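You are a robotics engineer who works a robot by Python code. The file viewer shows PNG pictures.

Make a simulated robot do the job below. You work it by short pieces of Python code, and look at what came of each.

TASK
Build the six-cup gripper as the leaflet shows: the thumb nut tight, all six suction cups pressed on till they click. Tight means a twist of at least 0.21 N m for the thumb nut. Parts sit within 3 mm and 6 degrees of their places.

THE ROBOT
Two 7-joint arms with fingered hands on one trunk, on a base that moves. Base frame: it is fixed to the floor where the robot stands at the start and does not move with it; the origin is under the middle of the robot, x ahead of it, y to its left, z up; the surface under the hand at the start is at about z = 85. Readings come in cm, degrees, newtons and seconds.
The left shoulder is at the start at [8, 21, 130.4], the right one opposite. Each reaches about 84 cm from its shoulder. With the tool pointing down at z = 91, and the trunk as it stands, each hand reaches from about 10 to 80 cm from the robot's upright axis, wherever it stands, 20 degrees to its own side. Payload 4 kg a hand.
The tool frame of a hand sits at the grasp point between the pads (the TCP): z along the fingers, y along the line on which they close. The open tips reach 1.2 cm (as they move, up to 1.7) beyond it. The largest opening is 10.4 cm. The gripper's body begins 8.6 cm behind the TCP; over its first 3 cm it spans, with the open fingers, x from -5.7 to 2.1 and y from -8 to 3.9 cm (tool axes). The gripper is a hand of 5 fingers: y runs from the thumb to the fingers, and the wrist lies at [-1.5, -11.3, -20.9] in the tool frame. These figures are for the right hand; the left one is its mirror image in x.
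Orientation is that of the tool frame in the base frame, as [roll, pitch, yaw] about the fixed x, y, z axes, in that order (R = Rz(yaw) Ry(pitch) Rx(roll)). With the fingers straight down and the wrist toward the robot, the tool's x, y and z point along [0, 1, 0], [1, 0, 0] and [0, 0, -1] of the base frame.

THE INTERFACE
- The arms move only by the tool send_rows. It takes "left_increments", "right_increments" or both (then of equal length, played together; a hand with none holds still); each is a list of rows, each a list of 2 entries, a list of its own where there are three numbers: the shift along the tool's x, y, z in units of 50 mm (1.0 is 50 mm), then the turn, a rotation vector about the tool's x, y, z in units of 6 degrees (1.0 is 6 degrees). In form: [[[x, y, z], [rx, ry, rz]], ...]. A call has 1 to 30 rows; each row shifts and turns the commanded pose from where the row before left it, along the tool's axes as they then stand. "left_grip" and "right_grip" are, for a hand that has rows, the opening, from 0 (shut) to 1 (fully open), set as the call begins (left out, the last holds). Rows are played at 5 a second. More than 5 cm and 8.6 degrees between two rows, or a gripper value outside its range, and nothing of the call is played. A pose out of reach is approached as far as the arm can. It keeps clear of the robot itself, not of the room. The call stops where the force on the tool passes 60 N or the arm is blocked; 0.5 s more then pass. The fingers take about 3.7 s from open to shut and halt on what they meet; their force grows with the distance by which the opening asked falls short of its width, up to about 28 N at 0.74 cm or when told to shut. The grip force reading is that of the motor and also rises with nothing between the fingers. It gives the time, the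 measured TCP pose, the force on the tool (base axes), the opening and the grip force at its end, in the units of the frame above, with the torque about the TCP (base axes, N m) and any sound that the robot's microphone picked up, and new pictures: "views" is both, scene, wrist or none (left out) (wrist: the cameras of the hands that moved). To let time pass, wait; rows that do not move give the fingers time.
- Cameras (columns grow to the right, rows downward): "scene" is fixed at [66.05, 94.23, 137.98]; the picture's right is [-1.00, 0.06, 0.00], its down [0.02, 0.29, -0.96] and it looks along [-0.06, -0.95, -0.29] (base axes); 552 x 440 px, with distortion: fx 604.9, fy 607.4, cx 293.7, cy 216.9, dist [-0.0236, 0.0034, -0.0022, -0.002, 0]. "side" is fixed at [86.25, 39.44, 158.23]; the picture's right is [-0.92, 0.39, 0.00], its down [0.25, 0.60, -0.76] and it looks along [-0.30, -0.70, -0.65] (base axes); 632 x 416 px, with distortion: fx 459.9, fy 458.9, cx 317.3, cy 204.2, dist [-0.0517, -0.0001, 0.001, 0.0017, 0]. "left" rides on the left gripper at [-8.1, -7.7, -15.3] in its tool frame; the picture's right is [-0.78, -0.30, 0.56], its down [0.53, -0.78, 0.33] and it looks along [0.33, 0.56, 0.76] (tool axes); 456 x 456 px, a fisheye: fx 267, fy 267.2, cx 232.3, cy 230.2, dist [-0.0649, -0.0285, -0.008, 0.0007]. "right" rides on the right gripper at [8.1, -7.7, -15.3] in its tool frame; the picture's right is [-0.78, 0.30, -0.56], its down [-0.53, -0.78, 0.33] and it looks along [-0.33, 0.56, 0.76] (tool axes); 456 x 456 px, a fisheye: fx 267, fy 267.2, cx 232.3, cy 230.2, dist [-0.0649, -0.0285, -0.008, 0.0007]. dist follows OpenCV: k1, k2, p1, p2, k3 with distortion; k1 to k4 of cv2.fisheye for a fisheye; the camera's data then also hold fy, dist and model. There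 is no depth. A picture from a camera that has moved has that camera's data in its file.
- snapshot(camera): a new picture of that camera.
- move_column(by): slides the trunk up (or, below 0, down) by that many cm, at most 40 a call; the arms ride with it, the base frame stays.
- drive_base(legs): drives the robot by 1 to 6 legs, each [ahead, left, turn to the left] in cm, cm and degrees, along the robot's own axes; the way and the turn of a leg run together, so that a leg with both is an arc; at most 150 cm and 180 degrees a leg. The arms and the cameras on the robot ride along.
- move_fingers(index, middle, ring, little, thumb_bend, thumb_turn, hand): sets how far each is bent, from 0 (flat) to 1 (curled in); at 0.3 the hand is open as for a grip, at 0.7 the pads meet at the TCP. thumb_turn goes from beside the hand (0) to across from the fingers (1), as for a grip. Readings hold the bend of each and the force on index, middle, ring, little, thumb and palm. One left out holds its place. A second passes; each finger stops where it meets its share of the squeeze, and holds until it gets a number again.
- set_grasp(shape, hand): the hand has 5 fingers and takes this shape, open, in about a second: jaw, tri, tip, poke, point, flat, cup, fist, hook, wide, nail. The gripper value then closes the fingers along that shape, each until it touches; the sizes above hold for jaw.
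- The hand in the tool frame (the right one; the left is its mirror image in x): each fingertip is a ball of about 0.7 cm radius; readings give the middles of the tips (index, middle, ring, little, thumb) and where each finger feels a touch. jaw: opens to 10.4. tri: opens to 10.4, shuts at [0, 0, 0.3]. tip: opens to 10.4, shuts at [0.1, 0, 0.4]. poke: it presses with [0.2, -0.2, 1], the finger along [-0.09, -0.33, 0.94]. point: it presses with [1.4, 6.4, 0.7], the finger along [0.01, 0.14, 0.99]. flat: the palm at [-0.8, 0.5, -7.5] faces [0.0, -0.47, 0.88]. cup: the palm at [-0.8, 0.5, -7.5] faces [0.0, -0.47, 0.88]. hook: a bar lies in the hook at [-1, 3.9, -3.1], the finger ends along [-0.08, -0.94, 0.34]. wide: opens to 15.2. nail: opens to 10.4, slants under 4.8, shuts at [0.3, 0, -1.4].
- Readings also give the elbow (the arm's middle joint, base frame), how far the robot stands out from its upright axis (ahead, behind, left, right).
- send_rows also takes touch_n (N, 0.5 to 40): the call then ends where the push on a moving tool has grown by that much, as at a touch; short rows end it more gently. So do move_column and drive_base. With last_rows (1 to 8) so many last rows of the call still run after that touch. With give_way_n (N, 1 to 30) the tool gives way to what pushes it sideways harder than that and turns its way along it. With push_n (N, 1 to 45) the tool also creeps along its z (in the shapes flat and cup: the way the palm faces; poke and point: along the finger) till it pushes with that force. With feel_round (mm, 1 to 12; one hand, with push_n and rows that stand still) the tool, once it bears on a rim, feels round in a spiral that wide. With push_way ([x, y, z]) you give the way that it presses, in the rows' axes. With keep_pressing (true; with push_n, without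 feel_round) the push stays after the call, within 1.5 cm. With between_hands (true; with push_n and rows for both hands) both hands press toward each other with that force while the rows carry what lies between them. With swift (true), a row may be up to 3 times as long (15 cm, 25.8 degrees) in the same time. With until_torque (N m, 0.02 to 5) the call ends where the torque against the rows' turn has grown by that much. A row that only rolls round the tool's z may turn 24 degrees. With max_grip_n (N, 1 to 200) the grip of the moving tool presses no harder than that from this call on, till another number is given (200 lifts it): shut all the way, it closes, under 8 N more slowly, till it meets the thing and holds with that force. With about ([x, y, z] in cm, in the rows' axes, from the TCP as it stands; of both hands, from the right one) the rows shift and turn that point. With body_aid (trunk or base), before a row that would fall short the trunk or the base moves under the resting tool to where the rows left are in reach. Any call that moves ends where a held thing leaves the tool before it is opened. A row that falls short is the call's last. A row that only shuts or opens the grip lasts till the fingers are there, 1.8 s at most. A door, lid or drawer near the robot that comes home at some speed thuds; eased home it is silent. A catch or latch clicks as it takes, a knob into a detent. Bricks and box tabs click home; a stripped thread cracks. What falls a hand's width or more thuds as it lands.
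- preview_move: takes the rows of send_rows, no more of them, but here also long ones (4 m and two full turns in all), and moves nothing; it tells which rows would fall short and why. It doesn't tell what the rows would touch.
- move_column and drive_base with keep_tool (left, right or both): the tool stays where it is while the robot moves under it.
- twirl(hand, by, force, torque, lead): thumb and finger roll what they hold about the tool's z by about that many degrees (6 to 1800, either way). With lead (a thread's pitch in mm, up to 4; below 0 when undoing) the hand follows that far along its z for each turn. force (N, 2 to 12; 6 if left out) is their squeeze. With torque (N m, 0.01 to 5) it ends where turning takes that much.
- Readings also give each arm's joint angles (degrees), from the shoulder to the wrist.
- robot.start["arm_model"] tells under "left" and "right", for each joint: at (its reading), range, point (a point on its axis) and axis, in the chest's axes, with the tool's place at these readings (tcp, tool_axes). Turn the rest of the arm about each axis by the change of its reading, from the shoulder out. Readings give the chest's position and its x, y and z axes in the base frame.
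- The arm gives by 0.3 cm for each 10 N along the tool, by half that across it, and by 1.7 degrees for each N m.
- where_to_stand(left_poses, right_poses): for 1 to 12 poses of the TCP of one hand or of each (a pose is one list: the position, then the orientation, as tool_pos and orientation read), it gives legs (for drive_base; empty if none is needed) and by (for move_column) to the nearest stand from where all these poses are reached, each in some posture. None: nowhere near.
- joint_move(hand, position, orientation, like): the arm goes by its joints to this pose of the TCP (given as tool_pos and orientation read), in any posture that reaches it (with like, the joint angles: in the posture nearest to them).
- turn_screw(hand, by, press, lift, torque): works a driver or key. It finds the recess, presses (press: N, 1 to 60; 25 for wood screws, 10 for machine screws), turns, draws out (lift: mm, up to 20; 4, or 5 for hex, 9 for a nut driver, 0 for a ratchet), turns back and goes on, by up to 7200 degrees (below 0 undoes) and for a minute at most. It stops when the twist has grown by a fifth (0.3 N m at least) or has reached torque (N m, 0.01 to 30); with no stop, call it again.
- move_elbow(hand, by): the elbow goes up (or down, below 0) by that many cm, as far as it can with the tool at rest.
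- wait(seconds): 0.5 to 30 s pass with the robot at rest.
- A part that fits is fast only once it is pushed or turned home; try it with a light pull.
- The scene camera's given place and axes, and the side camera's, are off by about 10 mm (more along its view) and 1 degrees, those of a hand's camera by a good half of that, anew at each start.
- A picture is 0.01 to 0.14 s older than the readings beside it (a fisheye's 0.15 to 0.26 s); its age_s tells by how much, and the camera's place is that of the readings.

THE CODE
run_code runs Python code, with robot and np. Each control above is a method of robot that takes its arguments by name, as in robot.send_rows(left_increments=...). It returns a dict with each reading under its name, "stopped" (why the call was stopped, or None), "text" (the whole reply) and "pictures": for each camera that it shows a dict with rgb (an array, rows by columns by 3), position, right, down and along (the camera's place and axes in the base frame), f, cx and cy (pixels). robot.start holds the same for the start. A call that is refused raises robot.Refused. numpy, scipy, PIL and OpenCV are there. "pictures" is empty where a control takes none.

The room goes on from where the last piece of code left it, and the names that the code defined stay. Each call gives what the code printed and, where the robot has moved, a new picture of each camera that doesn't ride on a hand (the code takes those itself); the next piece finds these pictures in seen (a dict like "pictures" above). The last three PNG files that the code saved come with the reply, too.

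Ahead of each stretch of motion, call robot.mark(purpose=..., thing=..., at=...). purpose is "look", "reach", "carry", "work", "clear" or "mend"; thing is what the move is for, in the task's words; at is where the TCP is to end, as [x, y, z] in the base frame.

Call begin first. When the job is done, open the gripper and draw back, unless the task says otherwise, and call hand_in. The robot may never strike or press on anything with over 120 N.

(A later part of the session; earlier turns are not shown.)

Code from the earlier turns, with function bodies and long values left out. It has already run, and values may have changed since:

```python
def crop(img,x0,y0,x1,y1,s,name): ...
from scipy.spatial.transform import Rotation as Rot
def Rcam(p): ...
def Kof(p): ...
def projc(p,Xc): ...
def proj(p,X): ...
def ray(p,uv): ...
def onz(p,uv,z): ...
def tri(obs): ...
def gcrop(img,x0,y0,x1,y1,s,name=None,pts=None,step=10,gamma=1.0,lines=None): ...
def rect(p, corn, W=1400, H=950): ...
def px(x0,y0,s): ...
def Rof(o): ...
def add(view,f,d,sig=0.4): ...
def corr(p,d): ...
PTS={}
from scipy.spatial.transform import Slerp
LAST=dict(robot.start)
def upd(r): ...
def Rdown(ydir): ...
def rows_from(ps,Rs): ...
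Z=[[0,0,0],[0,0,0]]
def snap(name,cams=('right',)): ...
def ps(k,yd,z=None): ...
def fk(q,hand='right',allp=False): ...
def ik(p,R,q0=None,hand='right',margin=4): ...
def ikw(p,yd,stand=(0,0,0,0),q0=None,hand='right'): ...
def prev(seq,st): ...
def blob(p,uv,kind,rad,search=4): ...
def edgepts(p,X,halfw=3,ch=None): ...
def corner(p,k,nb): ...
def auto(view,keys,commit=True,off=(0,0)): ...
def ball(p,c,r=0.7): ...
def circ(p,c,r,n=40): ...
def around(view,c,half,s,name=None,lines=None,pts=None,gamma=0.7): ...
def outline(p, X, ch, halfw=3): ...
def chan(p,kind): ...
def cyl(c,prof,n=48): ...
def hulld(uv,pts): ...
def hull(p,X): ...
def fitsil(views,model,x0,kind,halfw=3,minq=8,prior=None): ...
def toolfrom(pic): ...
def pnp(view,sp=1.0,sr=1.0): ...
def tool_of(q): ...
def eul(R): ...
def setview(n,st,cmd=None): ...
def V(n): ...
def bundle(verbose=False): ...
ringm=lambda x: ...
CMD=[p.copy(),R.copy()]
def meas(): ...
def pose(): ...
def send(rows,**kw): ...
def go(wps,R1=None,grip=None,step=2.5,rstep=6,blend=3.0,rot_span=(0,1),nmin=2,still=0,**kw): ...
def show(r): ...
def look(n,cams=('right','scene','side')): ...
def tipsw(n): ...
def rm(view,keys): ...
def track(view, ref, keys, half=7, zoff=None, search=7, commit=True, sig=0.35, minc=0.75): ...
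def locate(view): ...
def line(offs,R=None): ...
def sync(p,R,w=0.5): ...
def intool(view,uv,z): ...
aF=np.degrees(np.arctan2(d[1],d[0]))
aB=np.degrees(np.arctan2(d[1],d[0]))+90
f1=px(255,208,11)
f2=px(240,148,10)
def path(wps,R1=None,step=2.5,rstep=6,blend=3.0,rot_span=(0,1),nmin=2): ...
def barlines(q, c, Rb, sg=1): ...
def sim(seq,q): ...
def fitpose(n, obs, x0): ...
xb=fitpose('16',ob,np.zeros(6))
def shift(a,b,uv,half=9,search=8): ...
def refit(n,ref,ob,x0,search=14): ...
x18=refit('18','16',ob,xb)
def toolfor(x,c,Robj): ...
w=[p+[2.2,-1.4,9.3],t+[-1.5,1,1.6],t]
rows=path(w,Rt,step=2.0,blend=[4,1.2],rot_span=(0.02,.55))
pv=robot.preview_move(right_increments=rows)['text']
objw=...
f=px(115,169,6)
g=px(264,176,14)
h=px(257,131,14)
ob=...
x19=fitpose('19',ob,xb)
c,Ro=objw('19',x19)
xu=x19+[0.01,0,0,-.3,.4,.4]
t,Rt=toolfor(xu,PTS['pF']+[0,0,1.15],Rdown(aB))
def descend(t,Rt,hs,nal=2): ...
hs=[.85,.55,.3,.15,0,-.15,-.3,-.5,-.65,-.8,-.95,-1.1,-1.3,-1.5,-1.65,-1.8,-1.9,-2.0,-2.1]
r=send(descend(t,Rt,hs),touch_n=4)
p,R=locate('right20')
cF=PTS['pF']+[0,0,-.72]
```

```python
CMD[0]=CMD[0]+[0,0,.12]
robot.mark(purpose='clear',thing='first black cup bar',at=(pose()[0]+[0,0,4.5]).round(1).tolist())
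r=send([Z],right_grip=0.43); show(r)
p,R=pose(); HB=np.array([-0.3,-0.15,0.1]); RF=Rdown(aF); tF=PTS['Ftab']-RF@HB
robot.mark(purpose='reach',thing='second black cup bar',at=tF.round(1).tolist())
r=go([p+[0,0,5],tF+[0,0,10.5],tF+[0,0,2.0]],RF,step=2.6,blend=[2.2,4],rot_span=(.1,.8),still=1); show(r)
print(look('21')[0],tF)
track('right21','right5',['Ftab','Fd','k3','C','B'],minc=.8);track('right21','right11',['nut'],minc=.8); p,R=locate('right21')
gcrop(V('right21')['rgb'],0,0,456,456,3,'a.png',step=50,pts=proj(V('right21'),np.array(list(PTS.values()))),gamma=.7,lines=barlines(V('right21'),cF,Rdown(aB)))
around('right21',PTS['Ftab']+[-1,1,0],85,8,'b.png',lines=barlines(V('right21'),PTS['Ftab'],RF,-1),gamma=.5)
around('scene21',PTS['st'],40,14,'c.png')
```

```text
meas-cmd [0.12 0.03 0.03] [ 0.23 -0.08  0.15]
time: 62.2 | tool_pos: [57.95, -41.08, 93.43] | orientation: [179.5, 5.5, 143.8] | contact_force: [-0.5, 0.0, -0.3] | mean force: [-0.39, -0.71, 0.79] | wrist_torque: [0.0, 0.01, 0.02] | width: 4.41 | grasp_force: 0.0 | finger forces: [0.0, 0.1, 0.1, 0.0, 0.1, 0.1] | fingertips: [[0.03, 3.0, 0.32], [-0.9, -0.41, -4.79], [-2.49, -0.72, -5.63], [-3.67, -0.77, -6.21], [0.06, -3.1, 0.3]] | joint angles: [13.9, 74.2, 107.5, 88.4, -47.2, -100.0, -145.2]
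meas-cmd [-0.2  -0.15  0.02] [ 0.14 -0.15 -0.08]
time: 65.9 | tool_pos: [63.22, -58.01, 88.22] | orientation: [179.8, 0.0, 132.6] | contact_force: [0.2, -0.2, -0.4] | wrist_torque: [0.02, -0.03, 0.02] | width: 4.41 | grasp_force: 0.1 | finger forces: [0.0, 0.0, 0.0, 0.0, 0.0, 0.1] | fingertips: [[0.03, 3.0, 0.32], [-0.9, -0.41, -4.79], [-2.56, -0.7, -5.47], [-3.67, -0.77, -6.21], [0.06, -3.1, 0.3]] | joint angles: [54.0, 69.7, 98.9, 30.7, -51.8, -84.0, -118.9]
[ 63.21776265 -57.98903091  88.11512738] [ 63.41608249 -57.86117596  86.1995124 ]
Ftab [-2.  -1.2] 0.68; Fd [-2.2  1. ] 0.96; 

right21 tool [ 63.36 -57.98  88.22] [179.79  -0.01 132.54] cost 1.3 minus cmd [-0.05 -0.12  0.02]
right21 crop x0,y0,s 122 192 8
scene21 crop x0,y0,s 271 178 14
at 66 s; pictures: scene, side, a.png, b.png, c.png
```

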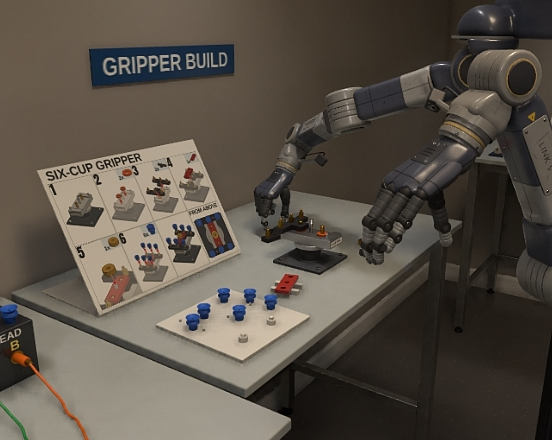

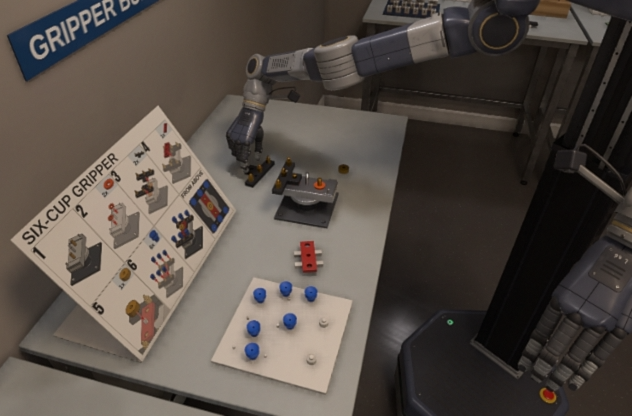

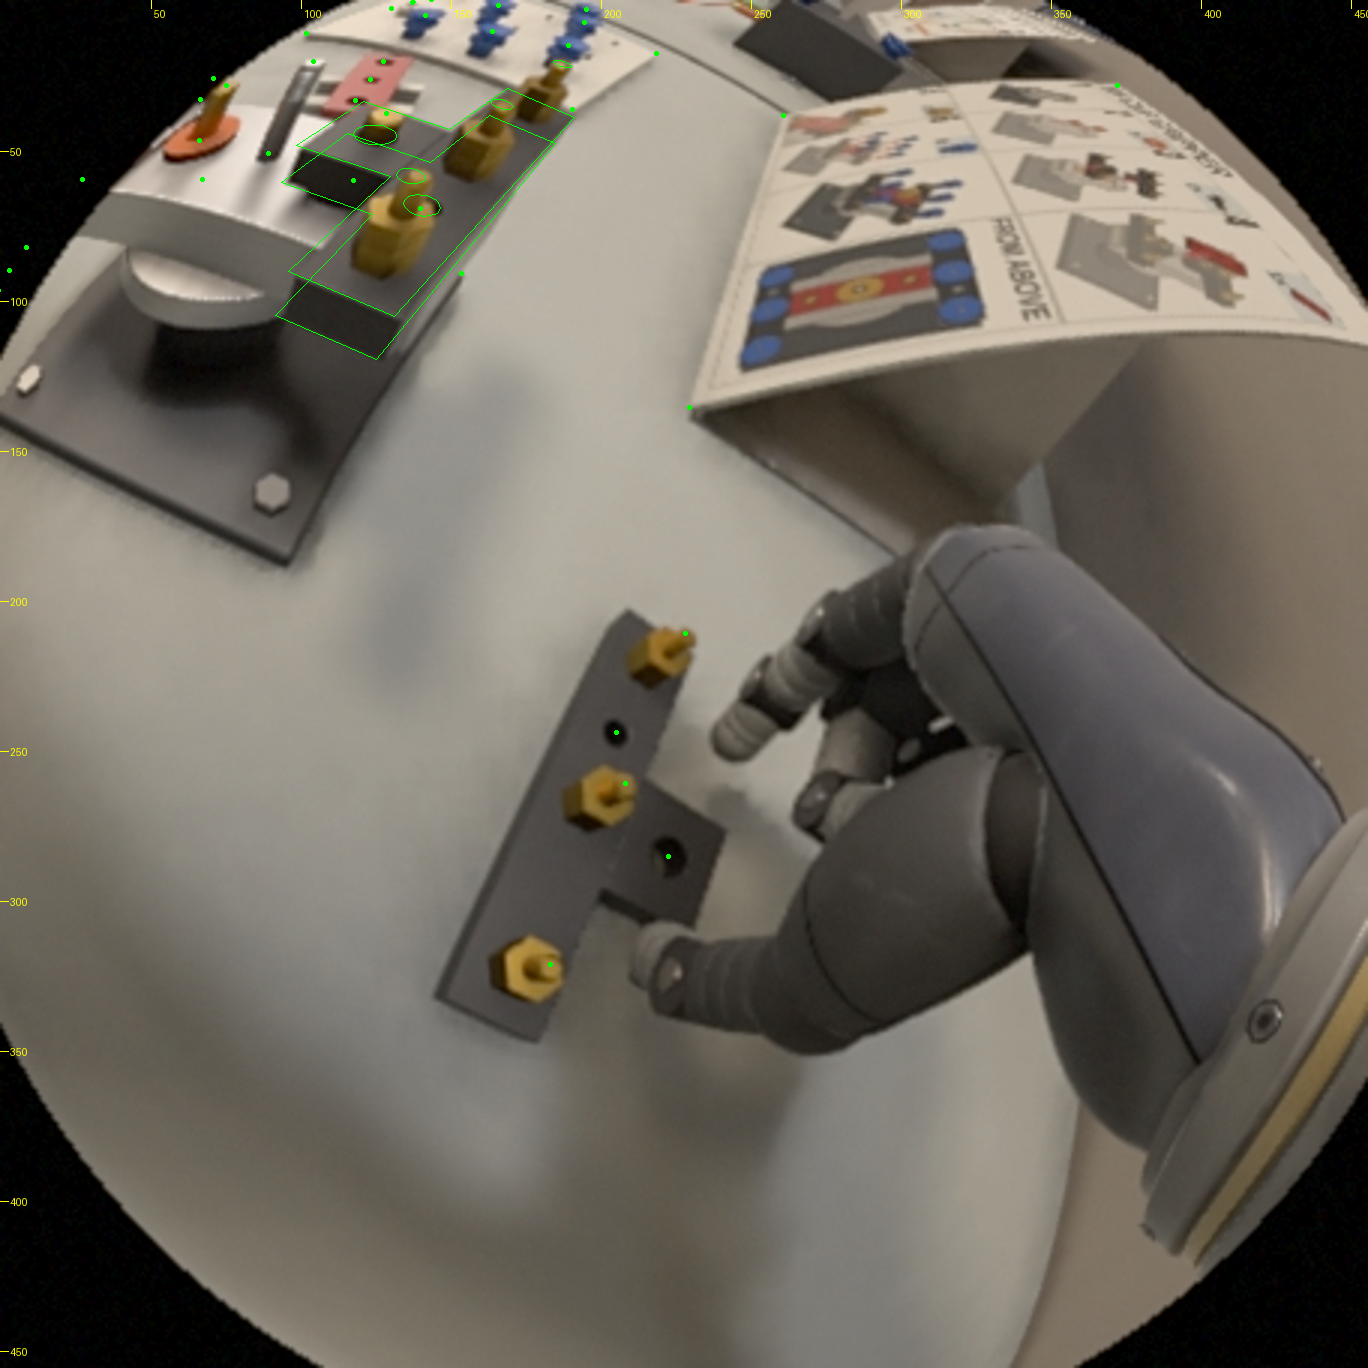

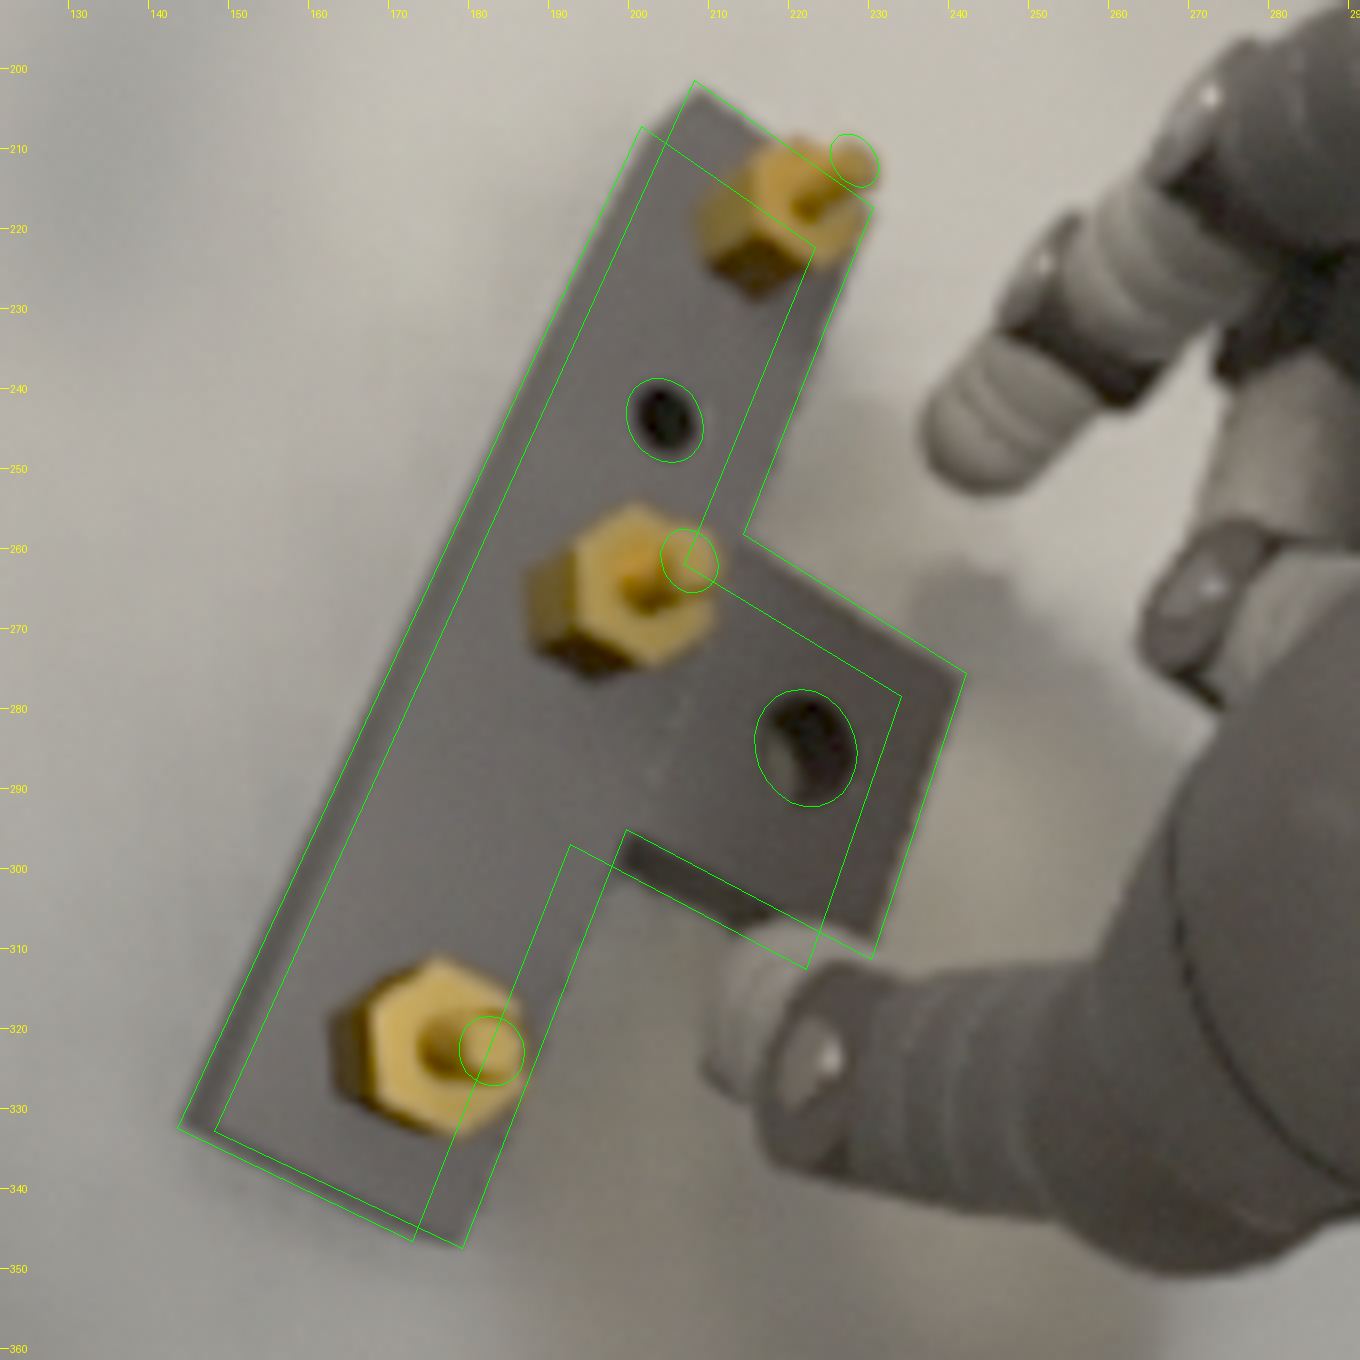

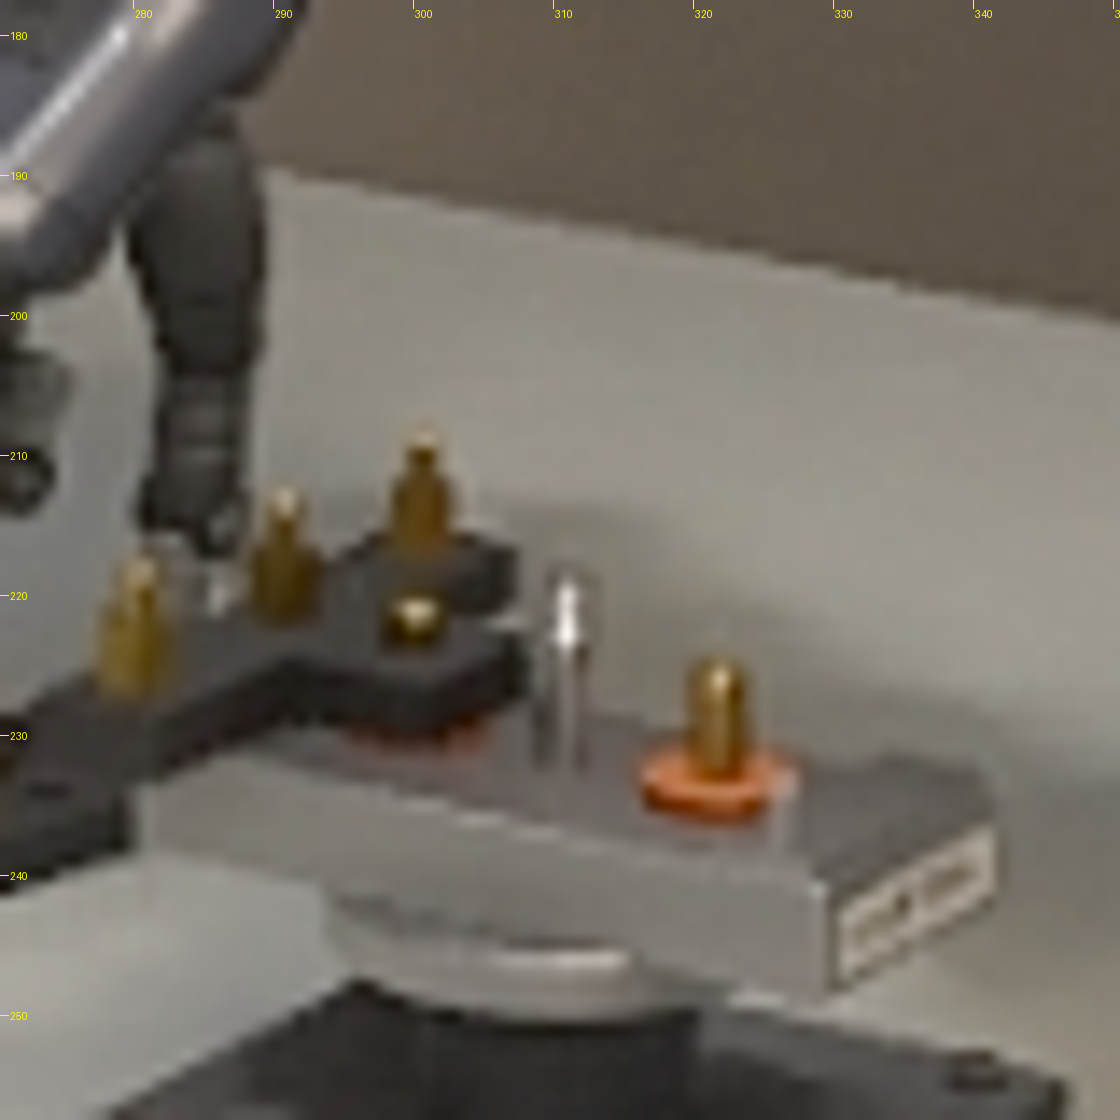

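```python
CMD[0]=CMD[0]+[-.04,-.08,0]
r=go([tF],RF,step=0.7,touch_n=3); show(r)
r=send([Z],right_grip=0,max_grip_n=15); show(r)
if 2.2<r['right_width']<3.3 and r['right_finger forces'][0]>10:
    xe=np.array([-.3,-.2,.1,0,-5.5,0])
    t,Rt=toolfor(xe,PTS['pN']+[0,0,1.15+1.4],Rdown(aB)); p,R=pose()
    robot.mark(purpose='carry',thing='second black cup bar',at=[52.5,-37.2,93.6])
    r=go([p+[0,0,13],t+[0,0,2.2],t],Rt,step=2.4,blend=[4,1.5],rot_span=(0.08,.8),still=1); show(r)
    print(look('22')[0],t)
    track('right22','right11',['k3','h1','h2','h3','C','D','B','nut'],minc=.85); p,R=locate('right22')
    c,Ro=objw('22',xe)
    around('right22',p+[-1.5,1,0],95,7,'b.png',gamma=.5,lines=barlines(V('right22'),c,Ro,-1)[2:],pts=proj(V('right22'),np.array(list(PTS.values()))))
    around('side22',p,35,14,'a.png',gamma=.5)
    around('scene22',p,35,14,'c.png',gamma=.5)
```

```text
meas-cmd [ 0.05 -0.04 -0.02] [ 0.14 -0.15 -0.08]
time: 67.3 | tool_pos: [63.47, -57.9, 86.18] | orientation: [179.8, 0.0, 132.6] | contact_force: [-1.4, 0.6, 0.2] | wrist_torque: [0.02, 0.0, -0.01] | width: 4.41 | grasp_force: 0.0 | finger forces: [0.3, 0.0, 0.0, 0.0, 0.1, 0.0] | fingertips: [[0.03, 3.0, 0.32], [-0.9, -0.41, -4.79], [-2.56, -0.7, -5.47], [-3.67, -0.77, -6.21], [0.06, -3.1, 0.3]] | joint angles: [56.1, 67.6, 98.4, 25.9, -51.3, -81.2, -117.9]
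meas-cmd [ 0.06 -0.02 -0.03] [ 0.2  -0.22 -0.08]
time: 68.8 | tool_pos: [63.48, -57.88, 86.17] | orientation: [179.7, 0.0, 132.6] | contact_force: [0.5, -1.1, 0.8] | mean force: [0.23, 0.01, 1.14] | wrist_torque: [0.05, -0.05, -0.01] | width: 2.46 | grasp_force: 14.7 | finger forces: [15.9, 0.1, 0.0, 0.0, 14.7, 0.0] | fingertips: [[-0.04, 1.78, 0.36], [-0.87, -0.4, -5.34], [-2.43, -0.66, -6.05], [-3.56, -0.84, -6.6], [-0.06, -2.32, 0.3]] | touch: [[0.06, 1.46, 0.45], -, -, -, [0.0, -1.76, 0.31]] | joint angles: [56.1, 67.6, 98.4, 25.9, -51.3, -81.1, -117.9]
meas-cmd [ 0.06 -0.08 -0.01] [ 0.38 -0.16 -0.28]
time: 73.8 | tool_pos: [52.61, -37.3, 96.88] | orientation: [179.6, -5.6, 143.3] | contact_force: [0.1, 0.1, -1.1] | wrist_torque: [0.01, -0.01, 0.0] | width: 2.43 | grasp_force: 15.4 | finger forces: [14.4, 0.1, 0.0, 0.0, 14.4, 0.1] | fingertips: [[-0.04, 1.78, 0.36], [-0.8, -0.25, -5.93], [-2.52, -0.49, -6.52], [-3.77, -0.6, -7.17], [-0.06, -2.32, 0.3]] | touch: [[-0.06, 1.39, 0.36], -, -, -, [-0.02, -1.79, 0.38]] | joint angles: [13.1, 85.3, 113.2, 97.5, -65.8, -102.1, -146.6]
[ 52.51324499 -37.2381986   96.82117144] [ 52.5515364  -37.22164773  96.88915683]
k3 [-0.2  1.5] 0.98; h1 [-0.5  0.2] 0.99; h2 [-0.8  0.5] 0.95; h3 [-2.5  0. ] 0.43; C [-0.5 -0.2] 0.99; D [-0.2  0.5] 0.99; B [ 0.  -0.5] 1.0; nut [0.  0.8] 0.51; 
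right22 tool [ 52.61 -37.12  96.78] [179.66  -5.56 143.13] cost 4.3 minus cmd [ 0.05  0.1  -0.11]
right22 crop x0,y0,s 118 172 7
side22 crop x0,y0,s 285 135 14
scene22 crop x0,y0,s 288 180 14
at 74 s; pictures: scene, side, b.png, a.png, c.png
```

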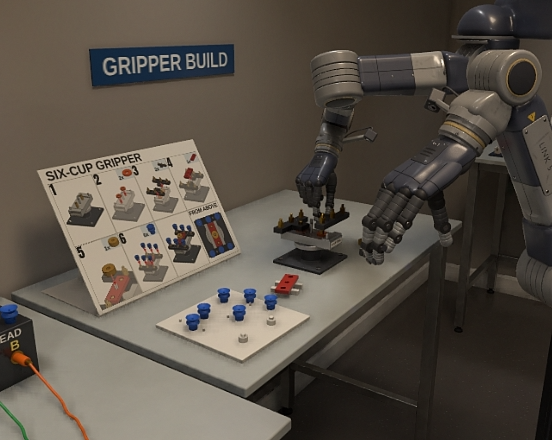

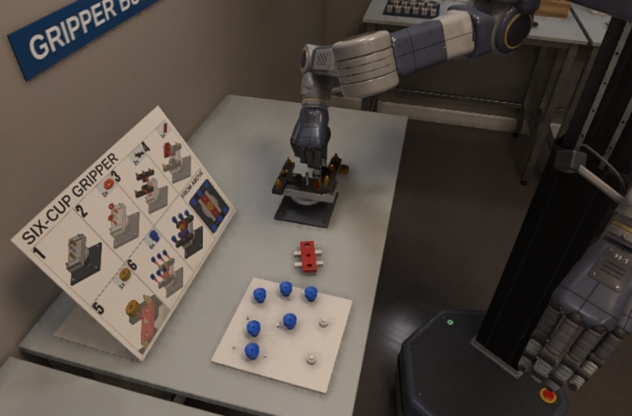

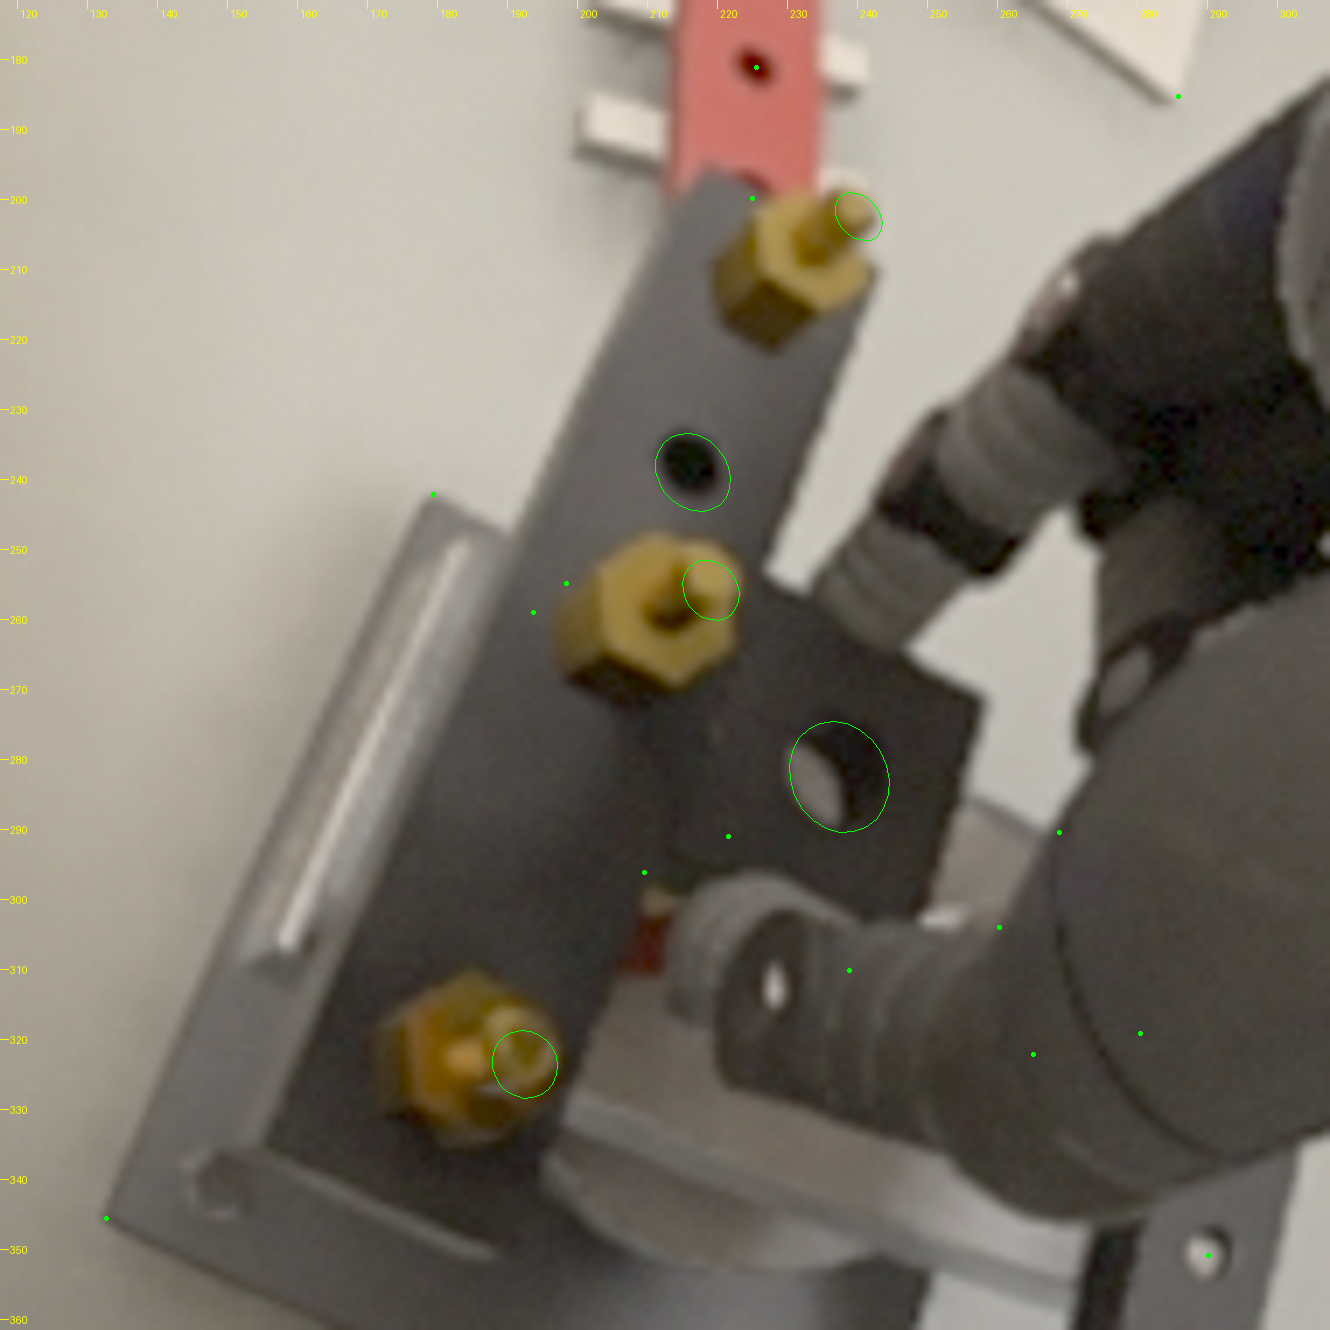

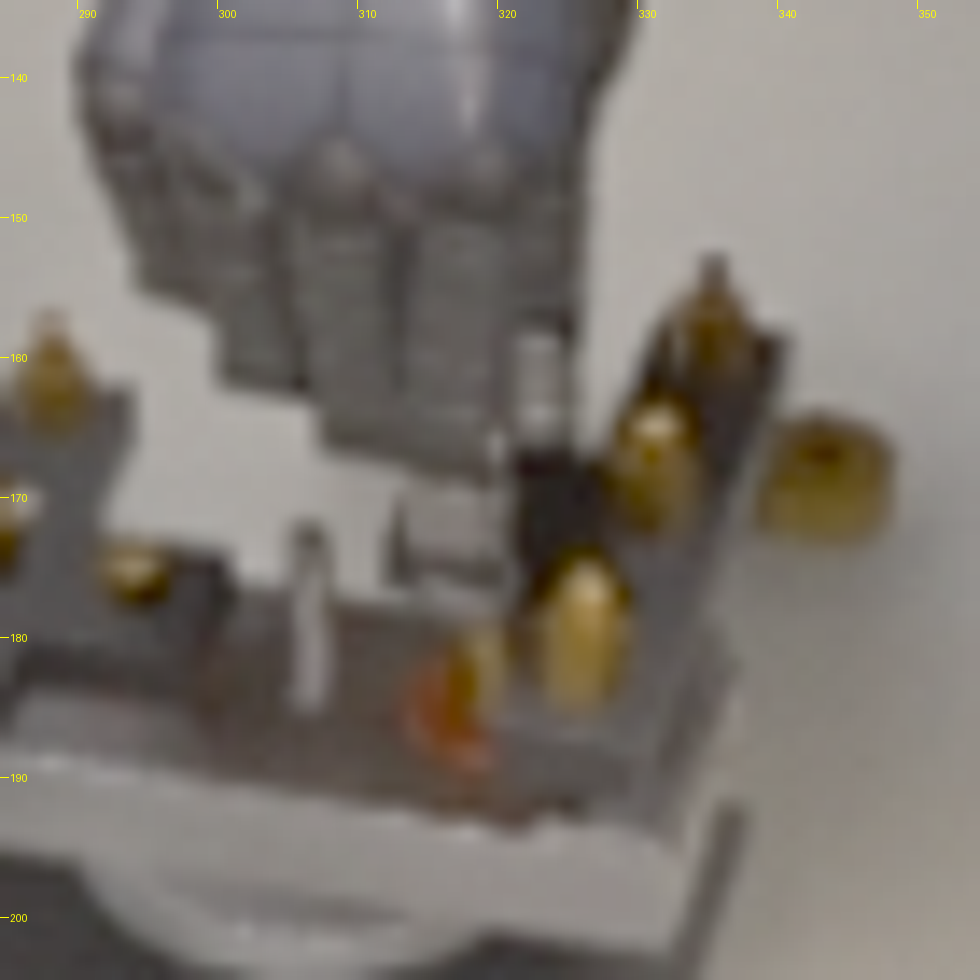

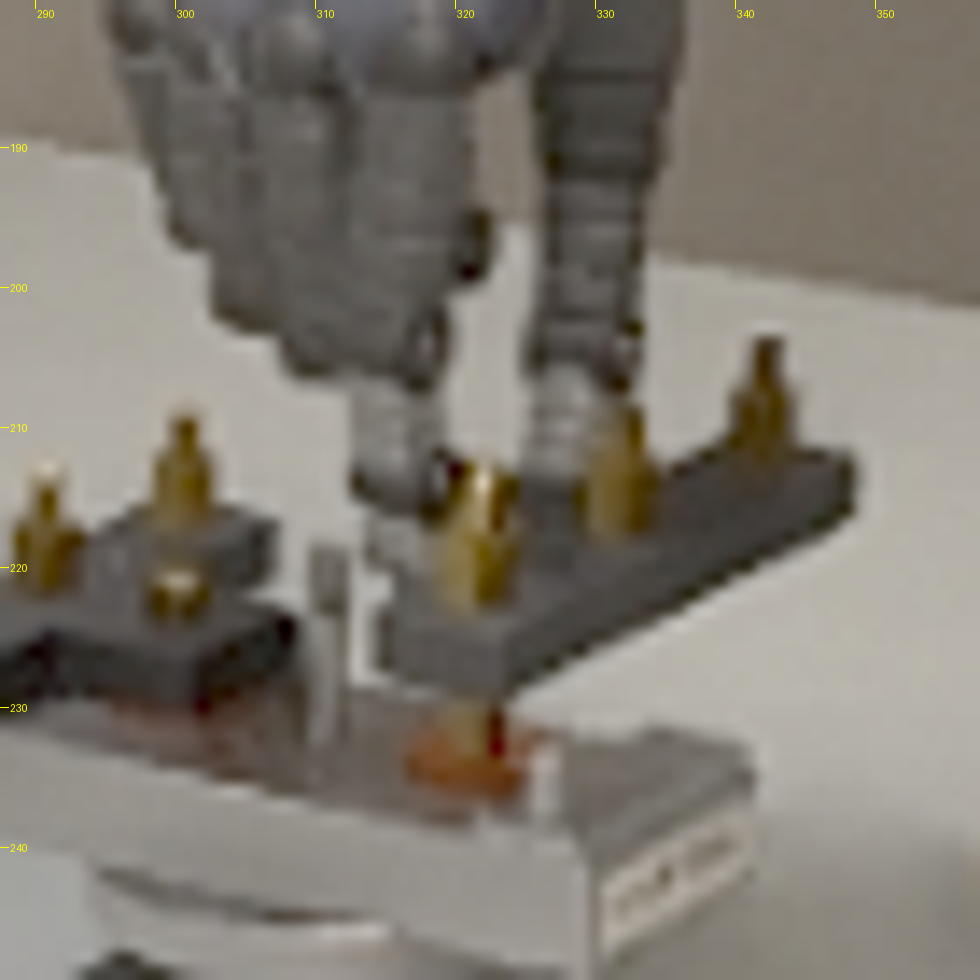

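```python
f=px(118,172,7);g=px(288,180,14);h=px(285,135,14)
ob=[('right',l,f(*u)) for l,u in [((0,0,0),(838,776)),((2.58,2.2,0),(689,465)),((2.58,4.47,-2.04),(853,207)),((2.58,0,-2.04),(711,580)),((2.58,-4.47,-2.04),(523,1052)),((-1.38,1.58,0),(988,698)),((1.4,5.77,0),(880,268)),((3.75,5.77,0),(706,161)),((3.75,-5.75,0),(266,1146))]]
ob+=[('scene',l,g(*u)) for l,u in [((2.58,-4.47,-2.04),(767,341)),((2.58,4.47,-2.04),(484,467)),((3.75,-5.75,0),(857,456)),((3.75,-5.75,1.15),(856,514)),((1.4,5.77,1.15),(373,672)),((3.75,5.77,1.15),(502,700))]]
ob+=[('side',l,h(*u)) for l,u in [((2.58,-4.47,-2.04),(714,260)),((3.75,-5.75,0),(793,333)),((2.58,0,-2.04),(657,412)),((2.58,4.47,-2.04),(588,568))]]
x22=fitpose('22',ob,xe)
c,Ro=objw('22',x22); e=c-PTS['pN']; print('hole-post',e.round(2),np.degrees(Rot.from_matrix(Rdown(aB).T@Ro).as_rotvec()).round(1))
if np.abs(x22-xe)[:3].max()<.25 and np.abs(x22-xe)[3:].max()<3:
    CMD[0]=CMD[0]+[.04,.07,-.08]; CMD[1]=Rot.from_matrix([CMD[1],R]).mean().as_matrix()
    t,Rt=toolfor(x22,PTS['pN']+[0,0,1.15],Rdown(aB))
    hs=[1.0,.65,.35,.15,0,-.15,-.3,-.5,-.65,-.8,-.95,-1.1,-1.3,-1.5,-1.65,-1.8,-1.9,-2.0]
    r=send(descend(t,Rt,hs),touch_n=4); show(r)
    print(look('23')[0],t)
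    track('right23','right22',['k3','k2','h1','h2','C','D','B','dF'],minc=.85); p,R=locate('right23')
    cN=PTS['pN']+[0,0,-.72]
    around('right23',p+[-1.5,1,0],95,7,'b.png',gamma=.5,lines=barlines(V('right23'),cN,Rdown(aB),-1))
    around('scene23',p,35,14,'c.png',gamma=.5,lines=barlines(V('scene23'),cN,Rdown(aB),-1))
```

```text
pose in tool [-0.21 -0.19  0.03  0.7  -5.72  0.  ] sd [0.02 0.02 0.04 0.31 0.46 0.17] res [-0.  -0.8 -0.   0.1  0.1  0.2 -0.5 -0.1 -0.1  0.4  0.1  0.   0.1  0.1
  0.1 -0.3 -0.1  0.  -0.2 -0.3 -0.1  0.2  0.1 -0.5 -0.  -0.  -0.1 -0.
 -0.2 -0.  -0.2 -0.1 -0.1 -0.3 -0.4  0.1 -0.2  0.6]
hole-post [-0.    0.16  2.52] [ 0.4 -0.2  0.4]
meas-cmd [ 0.06 -0.1   0.2 ] [-0.01 -0.02  0.12]
time: 77.7 | tool_pos: [52.67, -37.38, 93.61] | orientation: [179.3, -5.7, 143.7] | contact_force: [0.5, -0.8, 0.4] | wrist_torque: [-0.05, -0.01, 0.01] | width: 2.46 | grasp_force: 14.9 | finger forces: [13.5, 0.0, 0.1, 0.0, 14.8, 0.1] | fingertips: [[-0.04, 1.78, 0.36], [-0.8, -0.25, -5.93], [-2.52, -0.49, -6.52], [-3.77, -0.6, -7.17], [-0.15, -2.27, 0.26]] | touch: [[-0.03, 1.41, 0.44], -, -, -, [-0.14, -1.86, 0.36]] | joint angles: [14.7, 81.0, 116.4, 93.4, -62.6, -99.5, -147.4]
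[ 52.63392713 -37.30522041  93.50884396] [ 52.60785804 -37.27891739  95.41186442]
k3 [0.2 1.2] 0.99; k2 [0.2 0.8] 0.98; h1 [0.  0.8] 0.99; h2 [0.  0.8] 1.0; C [-0.2  0.8] 0.99; D [0.  0.5] 0.98; B [-0.8  0.5] 1.0; dF [0.8 1. ] 0.95; 
right23 tool [ 52.64 -37.21  93.49] [179.25  -5.76 143.63] cost 2.7 minus cmd [0.03 0.07 0.08]
right23 crop x0,y0,s 118 172 7
scene23 crop x0,y0,s 287 193 14
at 78 s; pictures: scene, side, b.png, c.png
```

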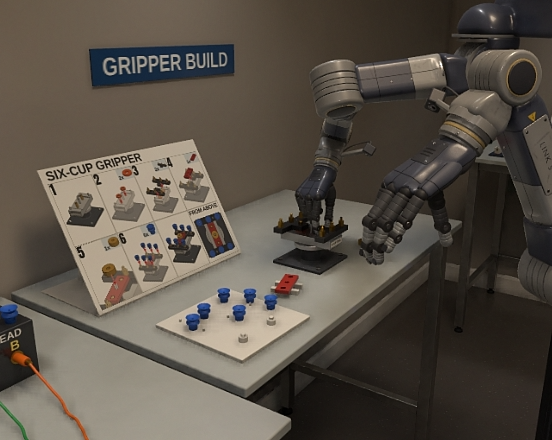

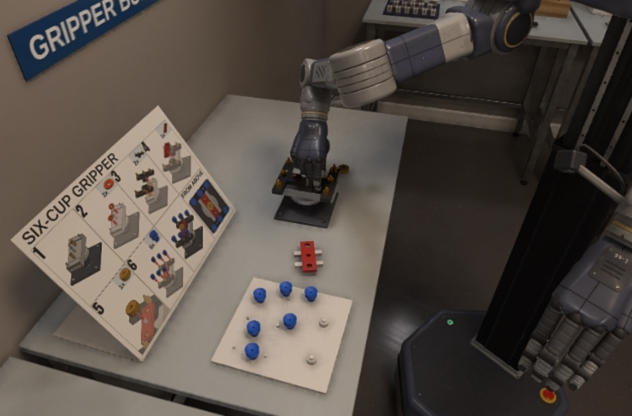

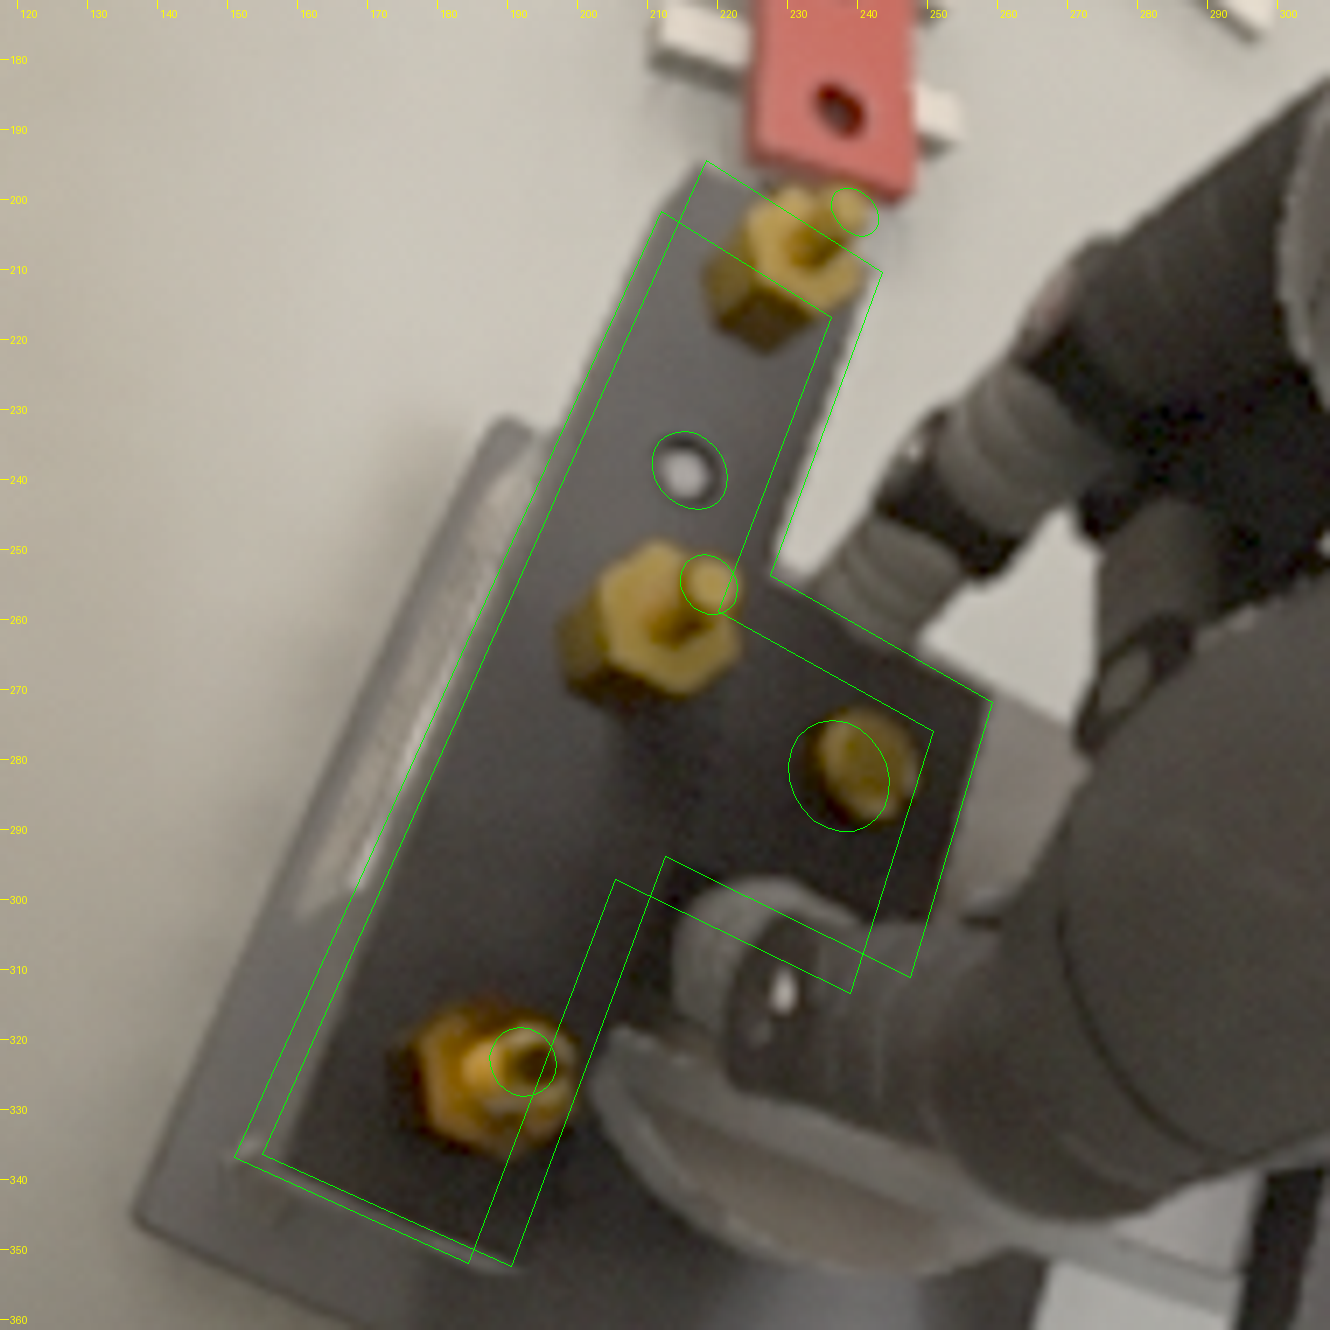

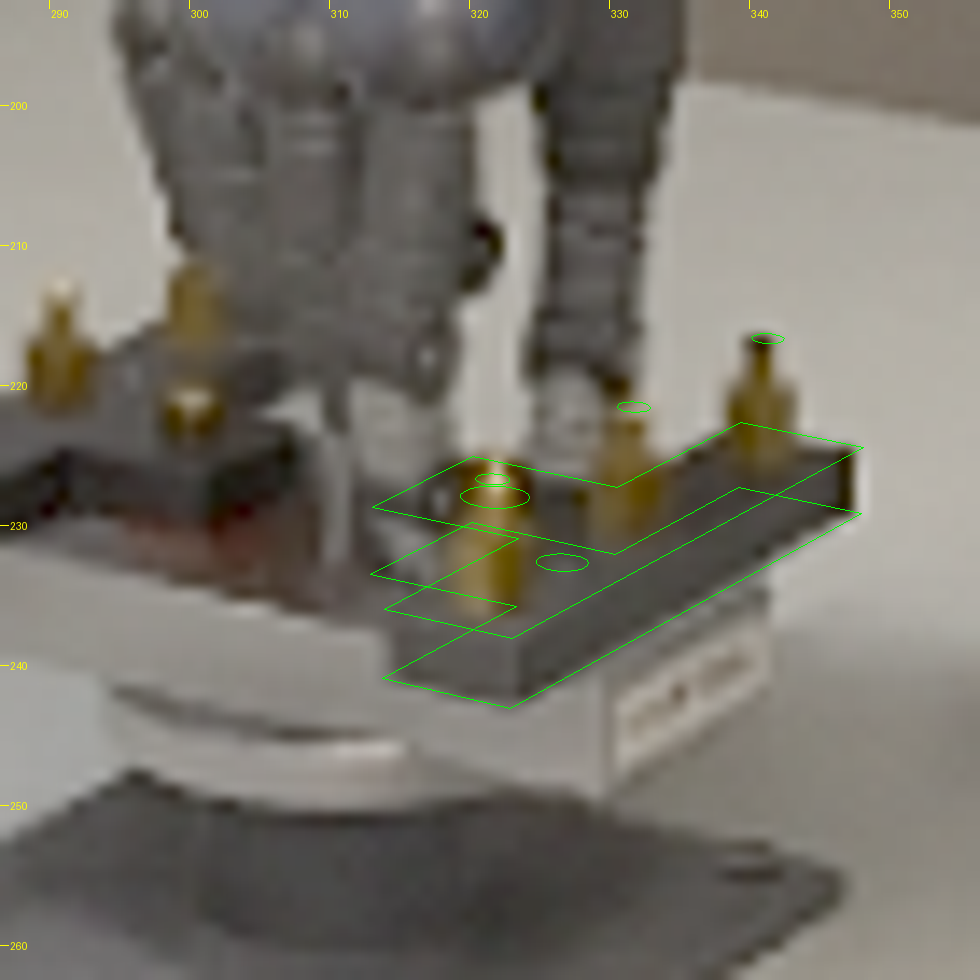

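```python
d=PTS['h1']-PTS['h3']; aS=np.degrees(np.arctan2(d[1],d[0]))-90; RS=Rdown(aS); cS=(PTS['h1']+PTS['h2']+PTS['h3'])/3; print(aS,cS)
f=px(150,232,14)
print(((onz(V('right0'),[f(*a) for a in [(343,118),(882,703),(716,890),(160,296),(283,290),(385,296),(487,503),(570,508)]],cS[2])-cS)@RS).round(2))
print('sticks',((onz(V('right0'),[f(*a) for a in [(535,205),(585,268),(742,422),(788,485),(172,562),(240,632),(395,795),(455,858)]],cS[2]-.8)-cS)@RS).round(2))
print('bottom corner',tri([(V('scene0'),f1(220,935)),(V('side0'),f2(630,1246))]),tri([(V('scene0'),f1(368,948)),(V('side0'),f2(768,1240))]))
HS=np.array([0,-.15,-0.05]); tS=cS-RS@HS; p,R=pose()
seq=[(p+[0,0,5],aB),(tS+[0,0,11],aS),(tS,aS),(tS+[0,0,11],aS),(PTS['st']+[0,0,3],aB),(PTS['st']+[0,0,-1],aB),(PTS['st']+[0,0,3],aB),(PTS['nut']+[0,0,11],20),(PTS['nut'],20),(PTS['nut']+[0,0,11],20),(PTS['st']+[0,0,3],40),(PTS['c5']+[0,0,11],-20),(PTS['c5'],-20),(PTS['c1'],-10),(PTS['pF']+[0,0,5],-20)]
sim(seq,LAST['right_joint angles'])
print(robot.preview_move(right_increments=rows_from([s[0] for s in seq],[Rdown(s[1]) for s in seq]))['text'])
```

```text
-17.51595901432985 [ 61.40757451 -22.77788838  86.72105372]
[[ 4.19  1.47  0.  ]
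 [-4.22  1.49  0.  ]
 [-4.13 -1.47 -0.  ]
 [ 4.16 -1.47 -0.  ]
 [ 3.35 -0.39 -0.  ]
 [ 2.57  0.44  0.  ]
 [ 0.34 -0.31 -0.  ]
 [-0.33  0.36  0.  ]]
sticks [[ 2.06  2.96  0.8 ]
 [ 1.2   2.9   0.8 ]
 [-1.21  3.05  0.8 ]
 [-2.06  2.94  0.8 ]
 [ 2.13 -3.01  0.8 ]
 [ 1.15 -2.99  0.8 ]
 [-1.14 -2.98  0.8 ]
 [-2.03 -2.99  0.8 ]]
bottom corner (array([ 64.00826797, -19.38748651,  85.81496276]), [array([ 0.1, -0. ]), array([-0.1,  0.1])]) (array([ 61.31768164, -18.34686338,  85.97013411]), [array([-0.1,  0. ]), array([ 0.1, -0.1])])
[ 52.6 -37.3  98.4] 54 [  10.   87.  112.  103.  -64. -102. -151.] 0.0 elbow [ 52. -19. 130.]
[ 61.6 -22.8  97.7] -18 [-30. 108. 135. 111. -30. -23. -91.] 0.0 elbow [ 40.  -4. 141.]
[ 61.6 -22.8  86.7] -18 [-32.  84. 138.  98. -14. -26. -89.] 0.0 elbow [ 40.  -2. 129.]
[ 61.6 -22.8  97.7] -18 [-30. 108. 135. 111. -30. -23. -90.] 0.0 elbow [ 40.  -4. 141.]
[ 55.1 -39.3  98.3] 54 [  13.   85.  109.   95.  -63. -102. -146.] 0.0 elbow [ 52. -21. 129.]
[ 55.1 -39.3  94.3] 54 [  14.   81.  114.   92.  -59.  -98. -147.] 0.0 elbow [ 52. -22. 127.]
[ 55.1 -39.3  98.3] 54 [  13.   85.  109.   95.  -63. -102. -146.] 0.0 elbow [ 52. -21. 129.]
[ 40.7 -49.   97.5] 20 [  38.   81.  111.  109.  -57. -106. -152.] 0.0 elbow [ 51. -34. 127.]
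[ 40.7 -49.   86.5] 20 [  41.   69.  123.   96.  -46.  -95. -155.] 0.0 elbow [ 49. -35. 121.]
[ 40.7 -49.   97.5] 20 [  38.   81.  111.  109.  -57. -106. -152.] 0.0 elbow [ 51. -34. 127.]
[ 55.1 -39.3  98.3] 40 [  12.   88.  113.  101.  -58.  -96. -139.] 0.0 elbow [ 52. -20. 130.]
[ 65.  -12.5  98.8] -20 [-34. 114. 146.  97. -30.   3. -88.] 0.0 elbow [ 38.  -4. 144.]
[ 65.  -12.5  87.8] -20 [-36.  91. 143.  85. -22.  -3. -80.] 0.0 elbow [ 38.  -1. 133.]
[79.2 -4.7 87.8] -10 [ -19.   83.  146.   41.    8.   20. -128.] 0.0 elbow [ 45.  -7. 129.]
[ 57.5 -41.1  99.2] -20 [  -1.  121.  146.  113.   20.  -11. -171.] 6.9 elbow [ 45. -16. 147.]
right hand would fall short: row 12 (row 12: the arm would meet the robot's body; short by 5.8 cm and 13.0 degrees; another posture of the arm reaches the last pose; with body_aid the robot looks for a place from which the rows are in reach)
right fingertips at the last pose, as now bent (base frame): [[59.2, -41.8, 98.9], [56.9, -41.8, 105.2], [56.2, -43.3, 105.8], [55.7, -44.4, 106.4], [55.3, -40.5, 99.0]]
at 78 s; pictures: scene, side
```

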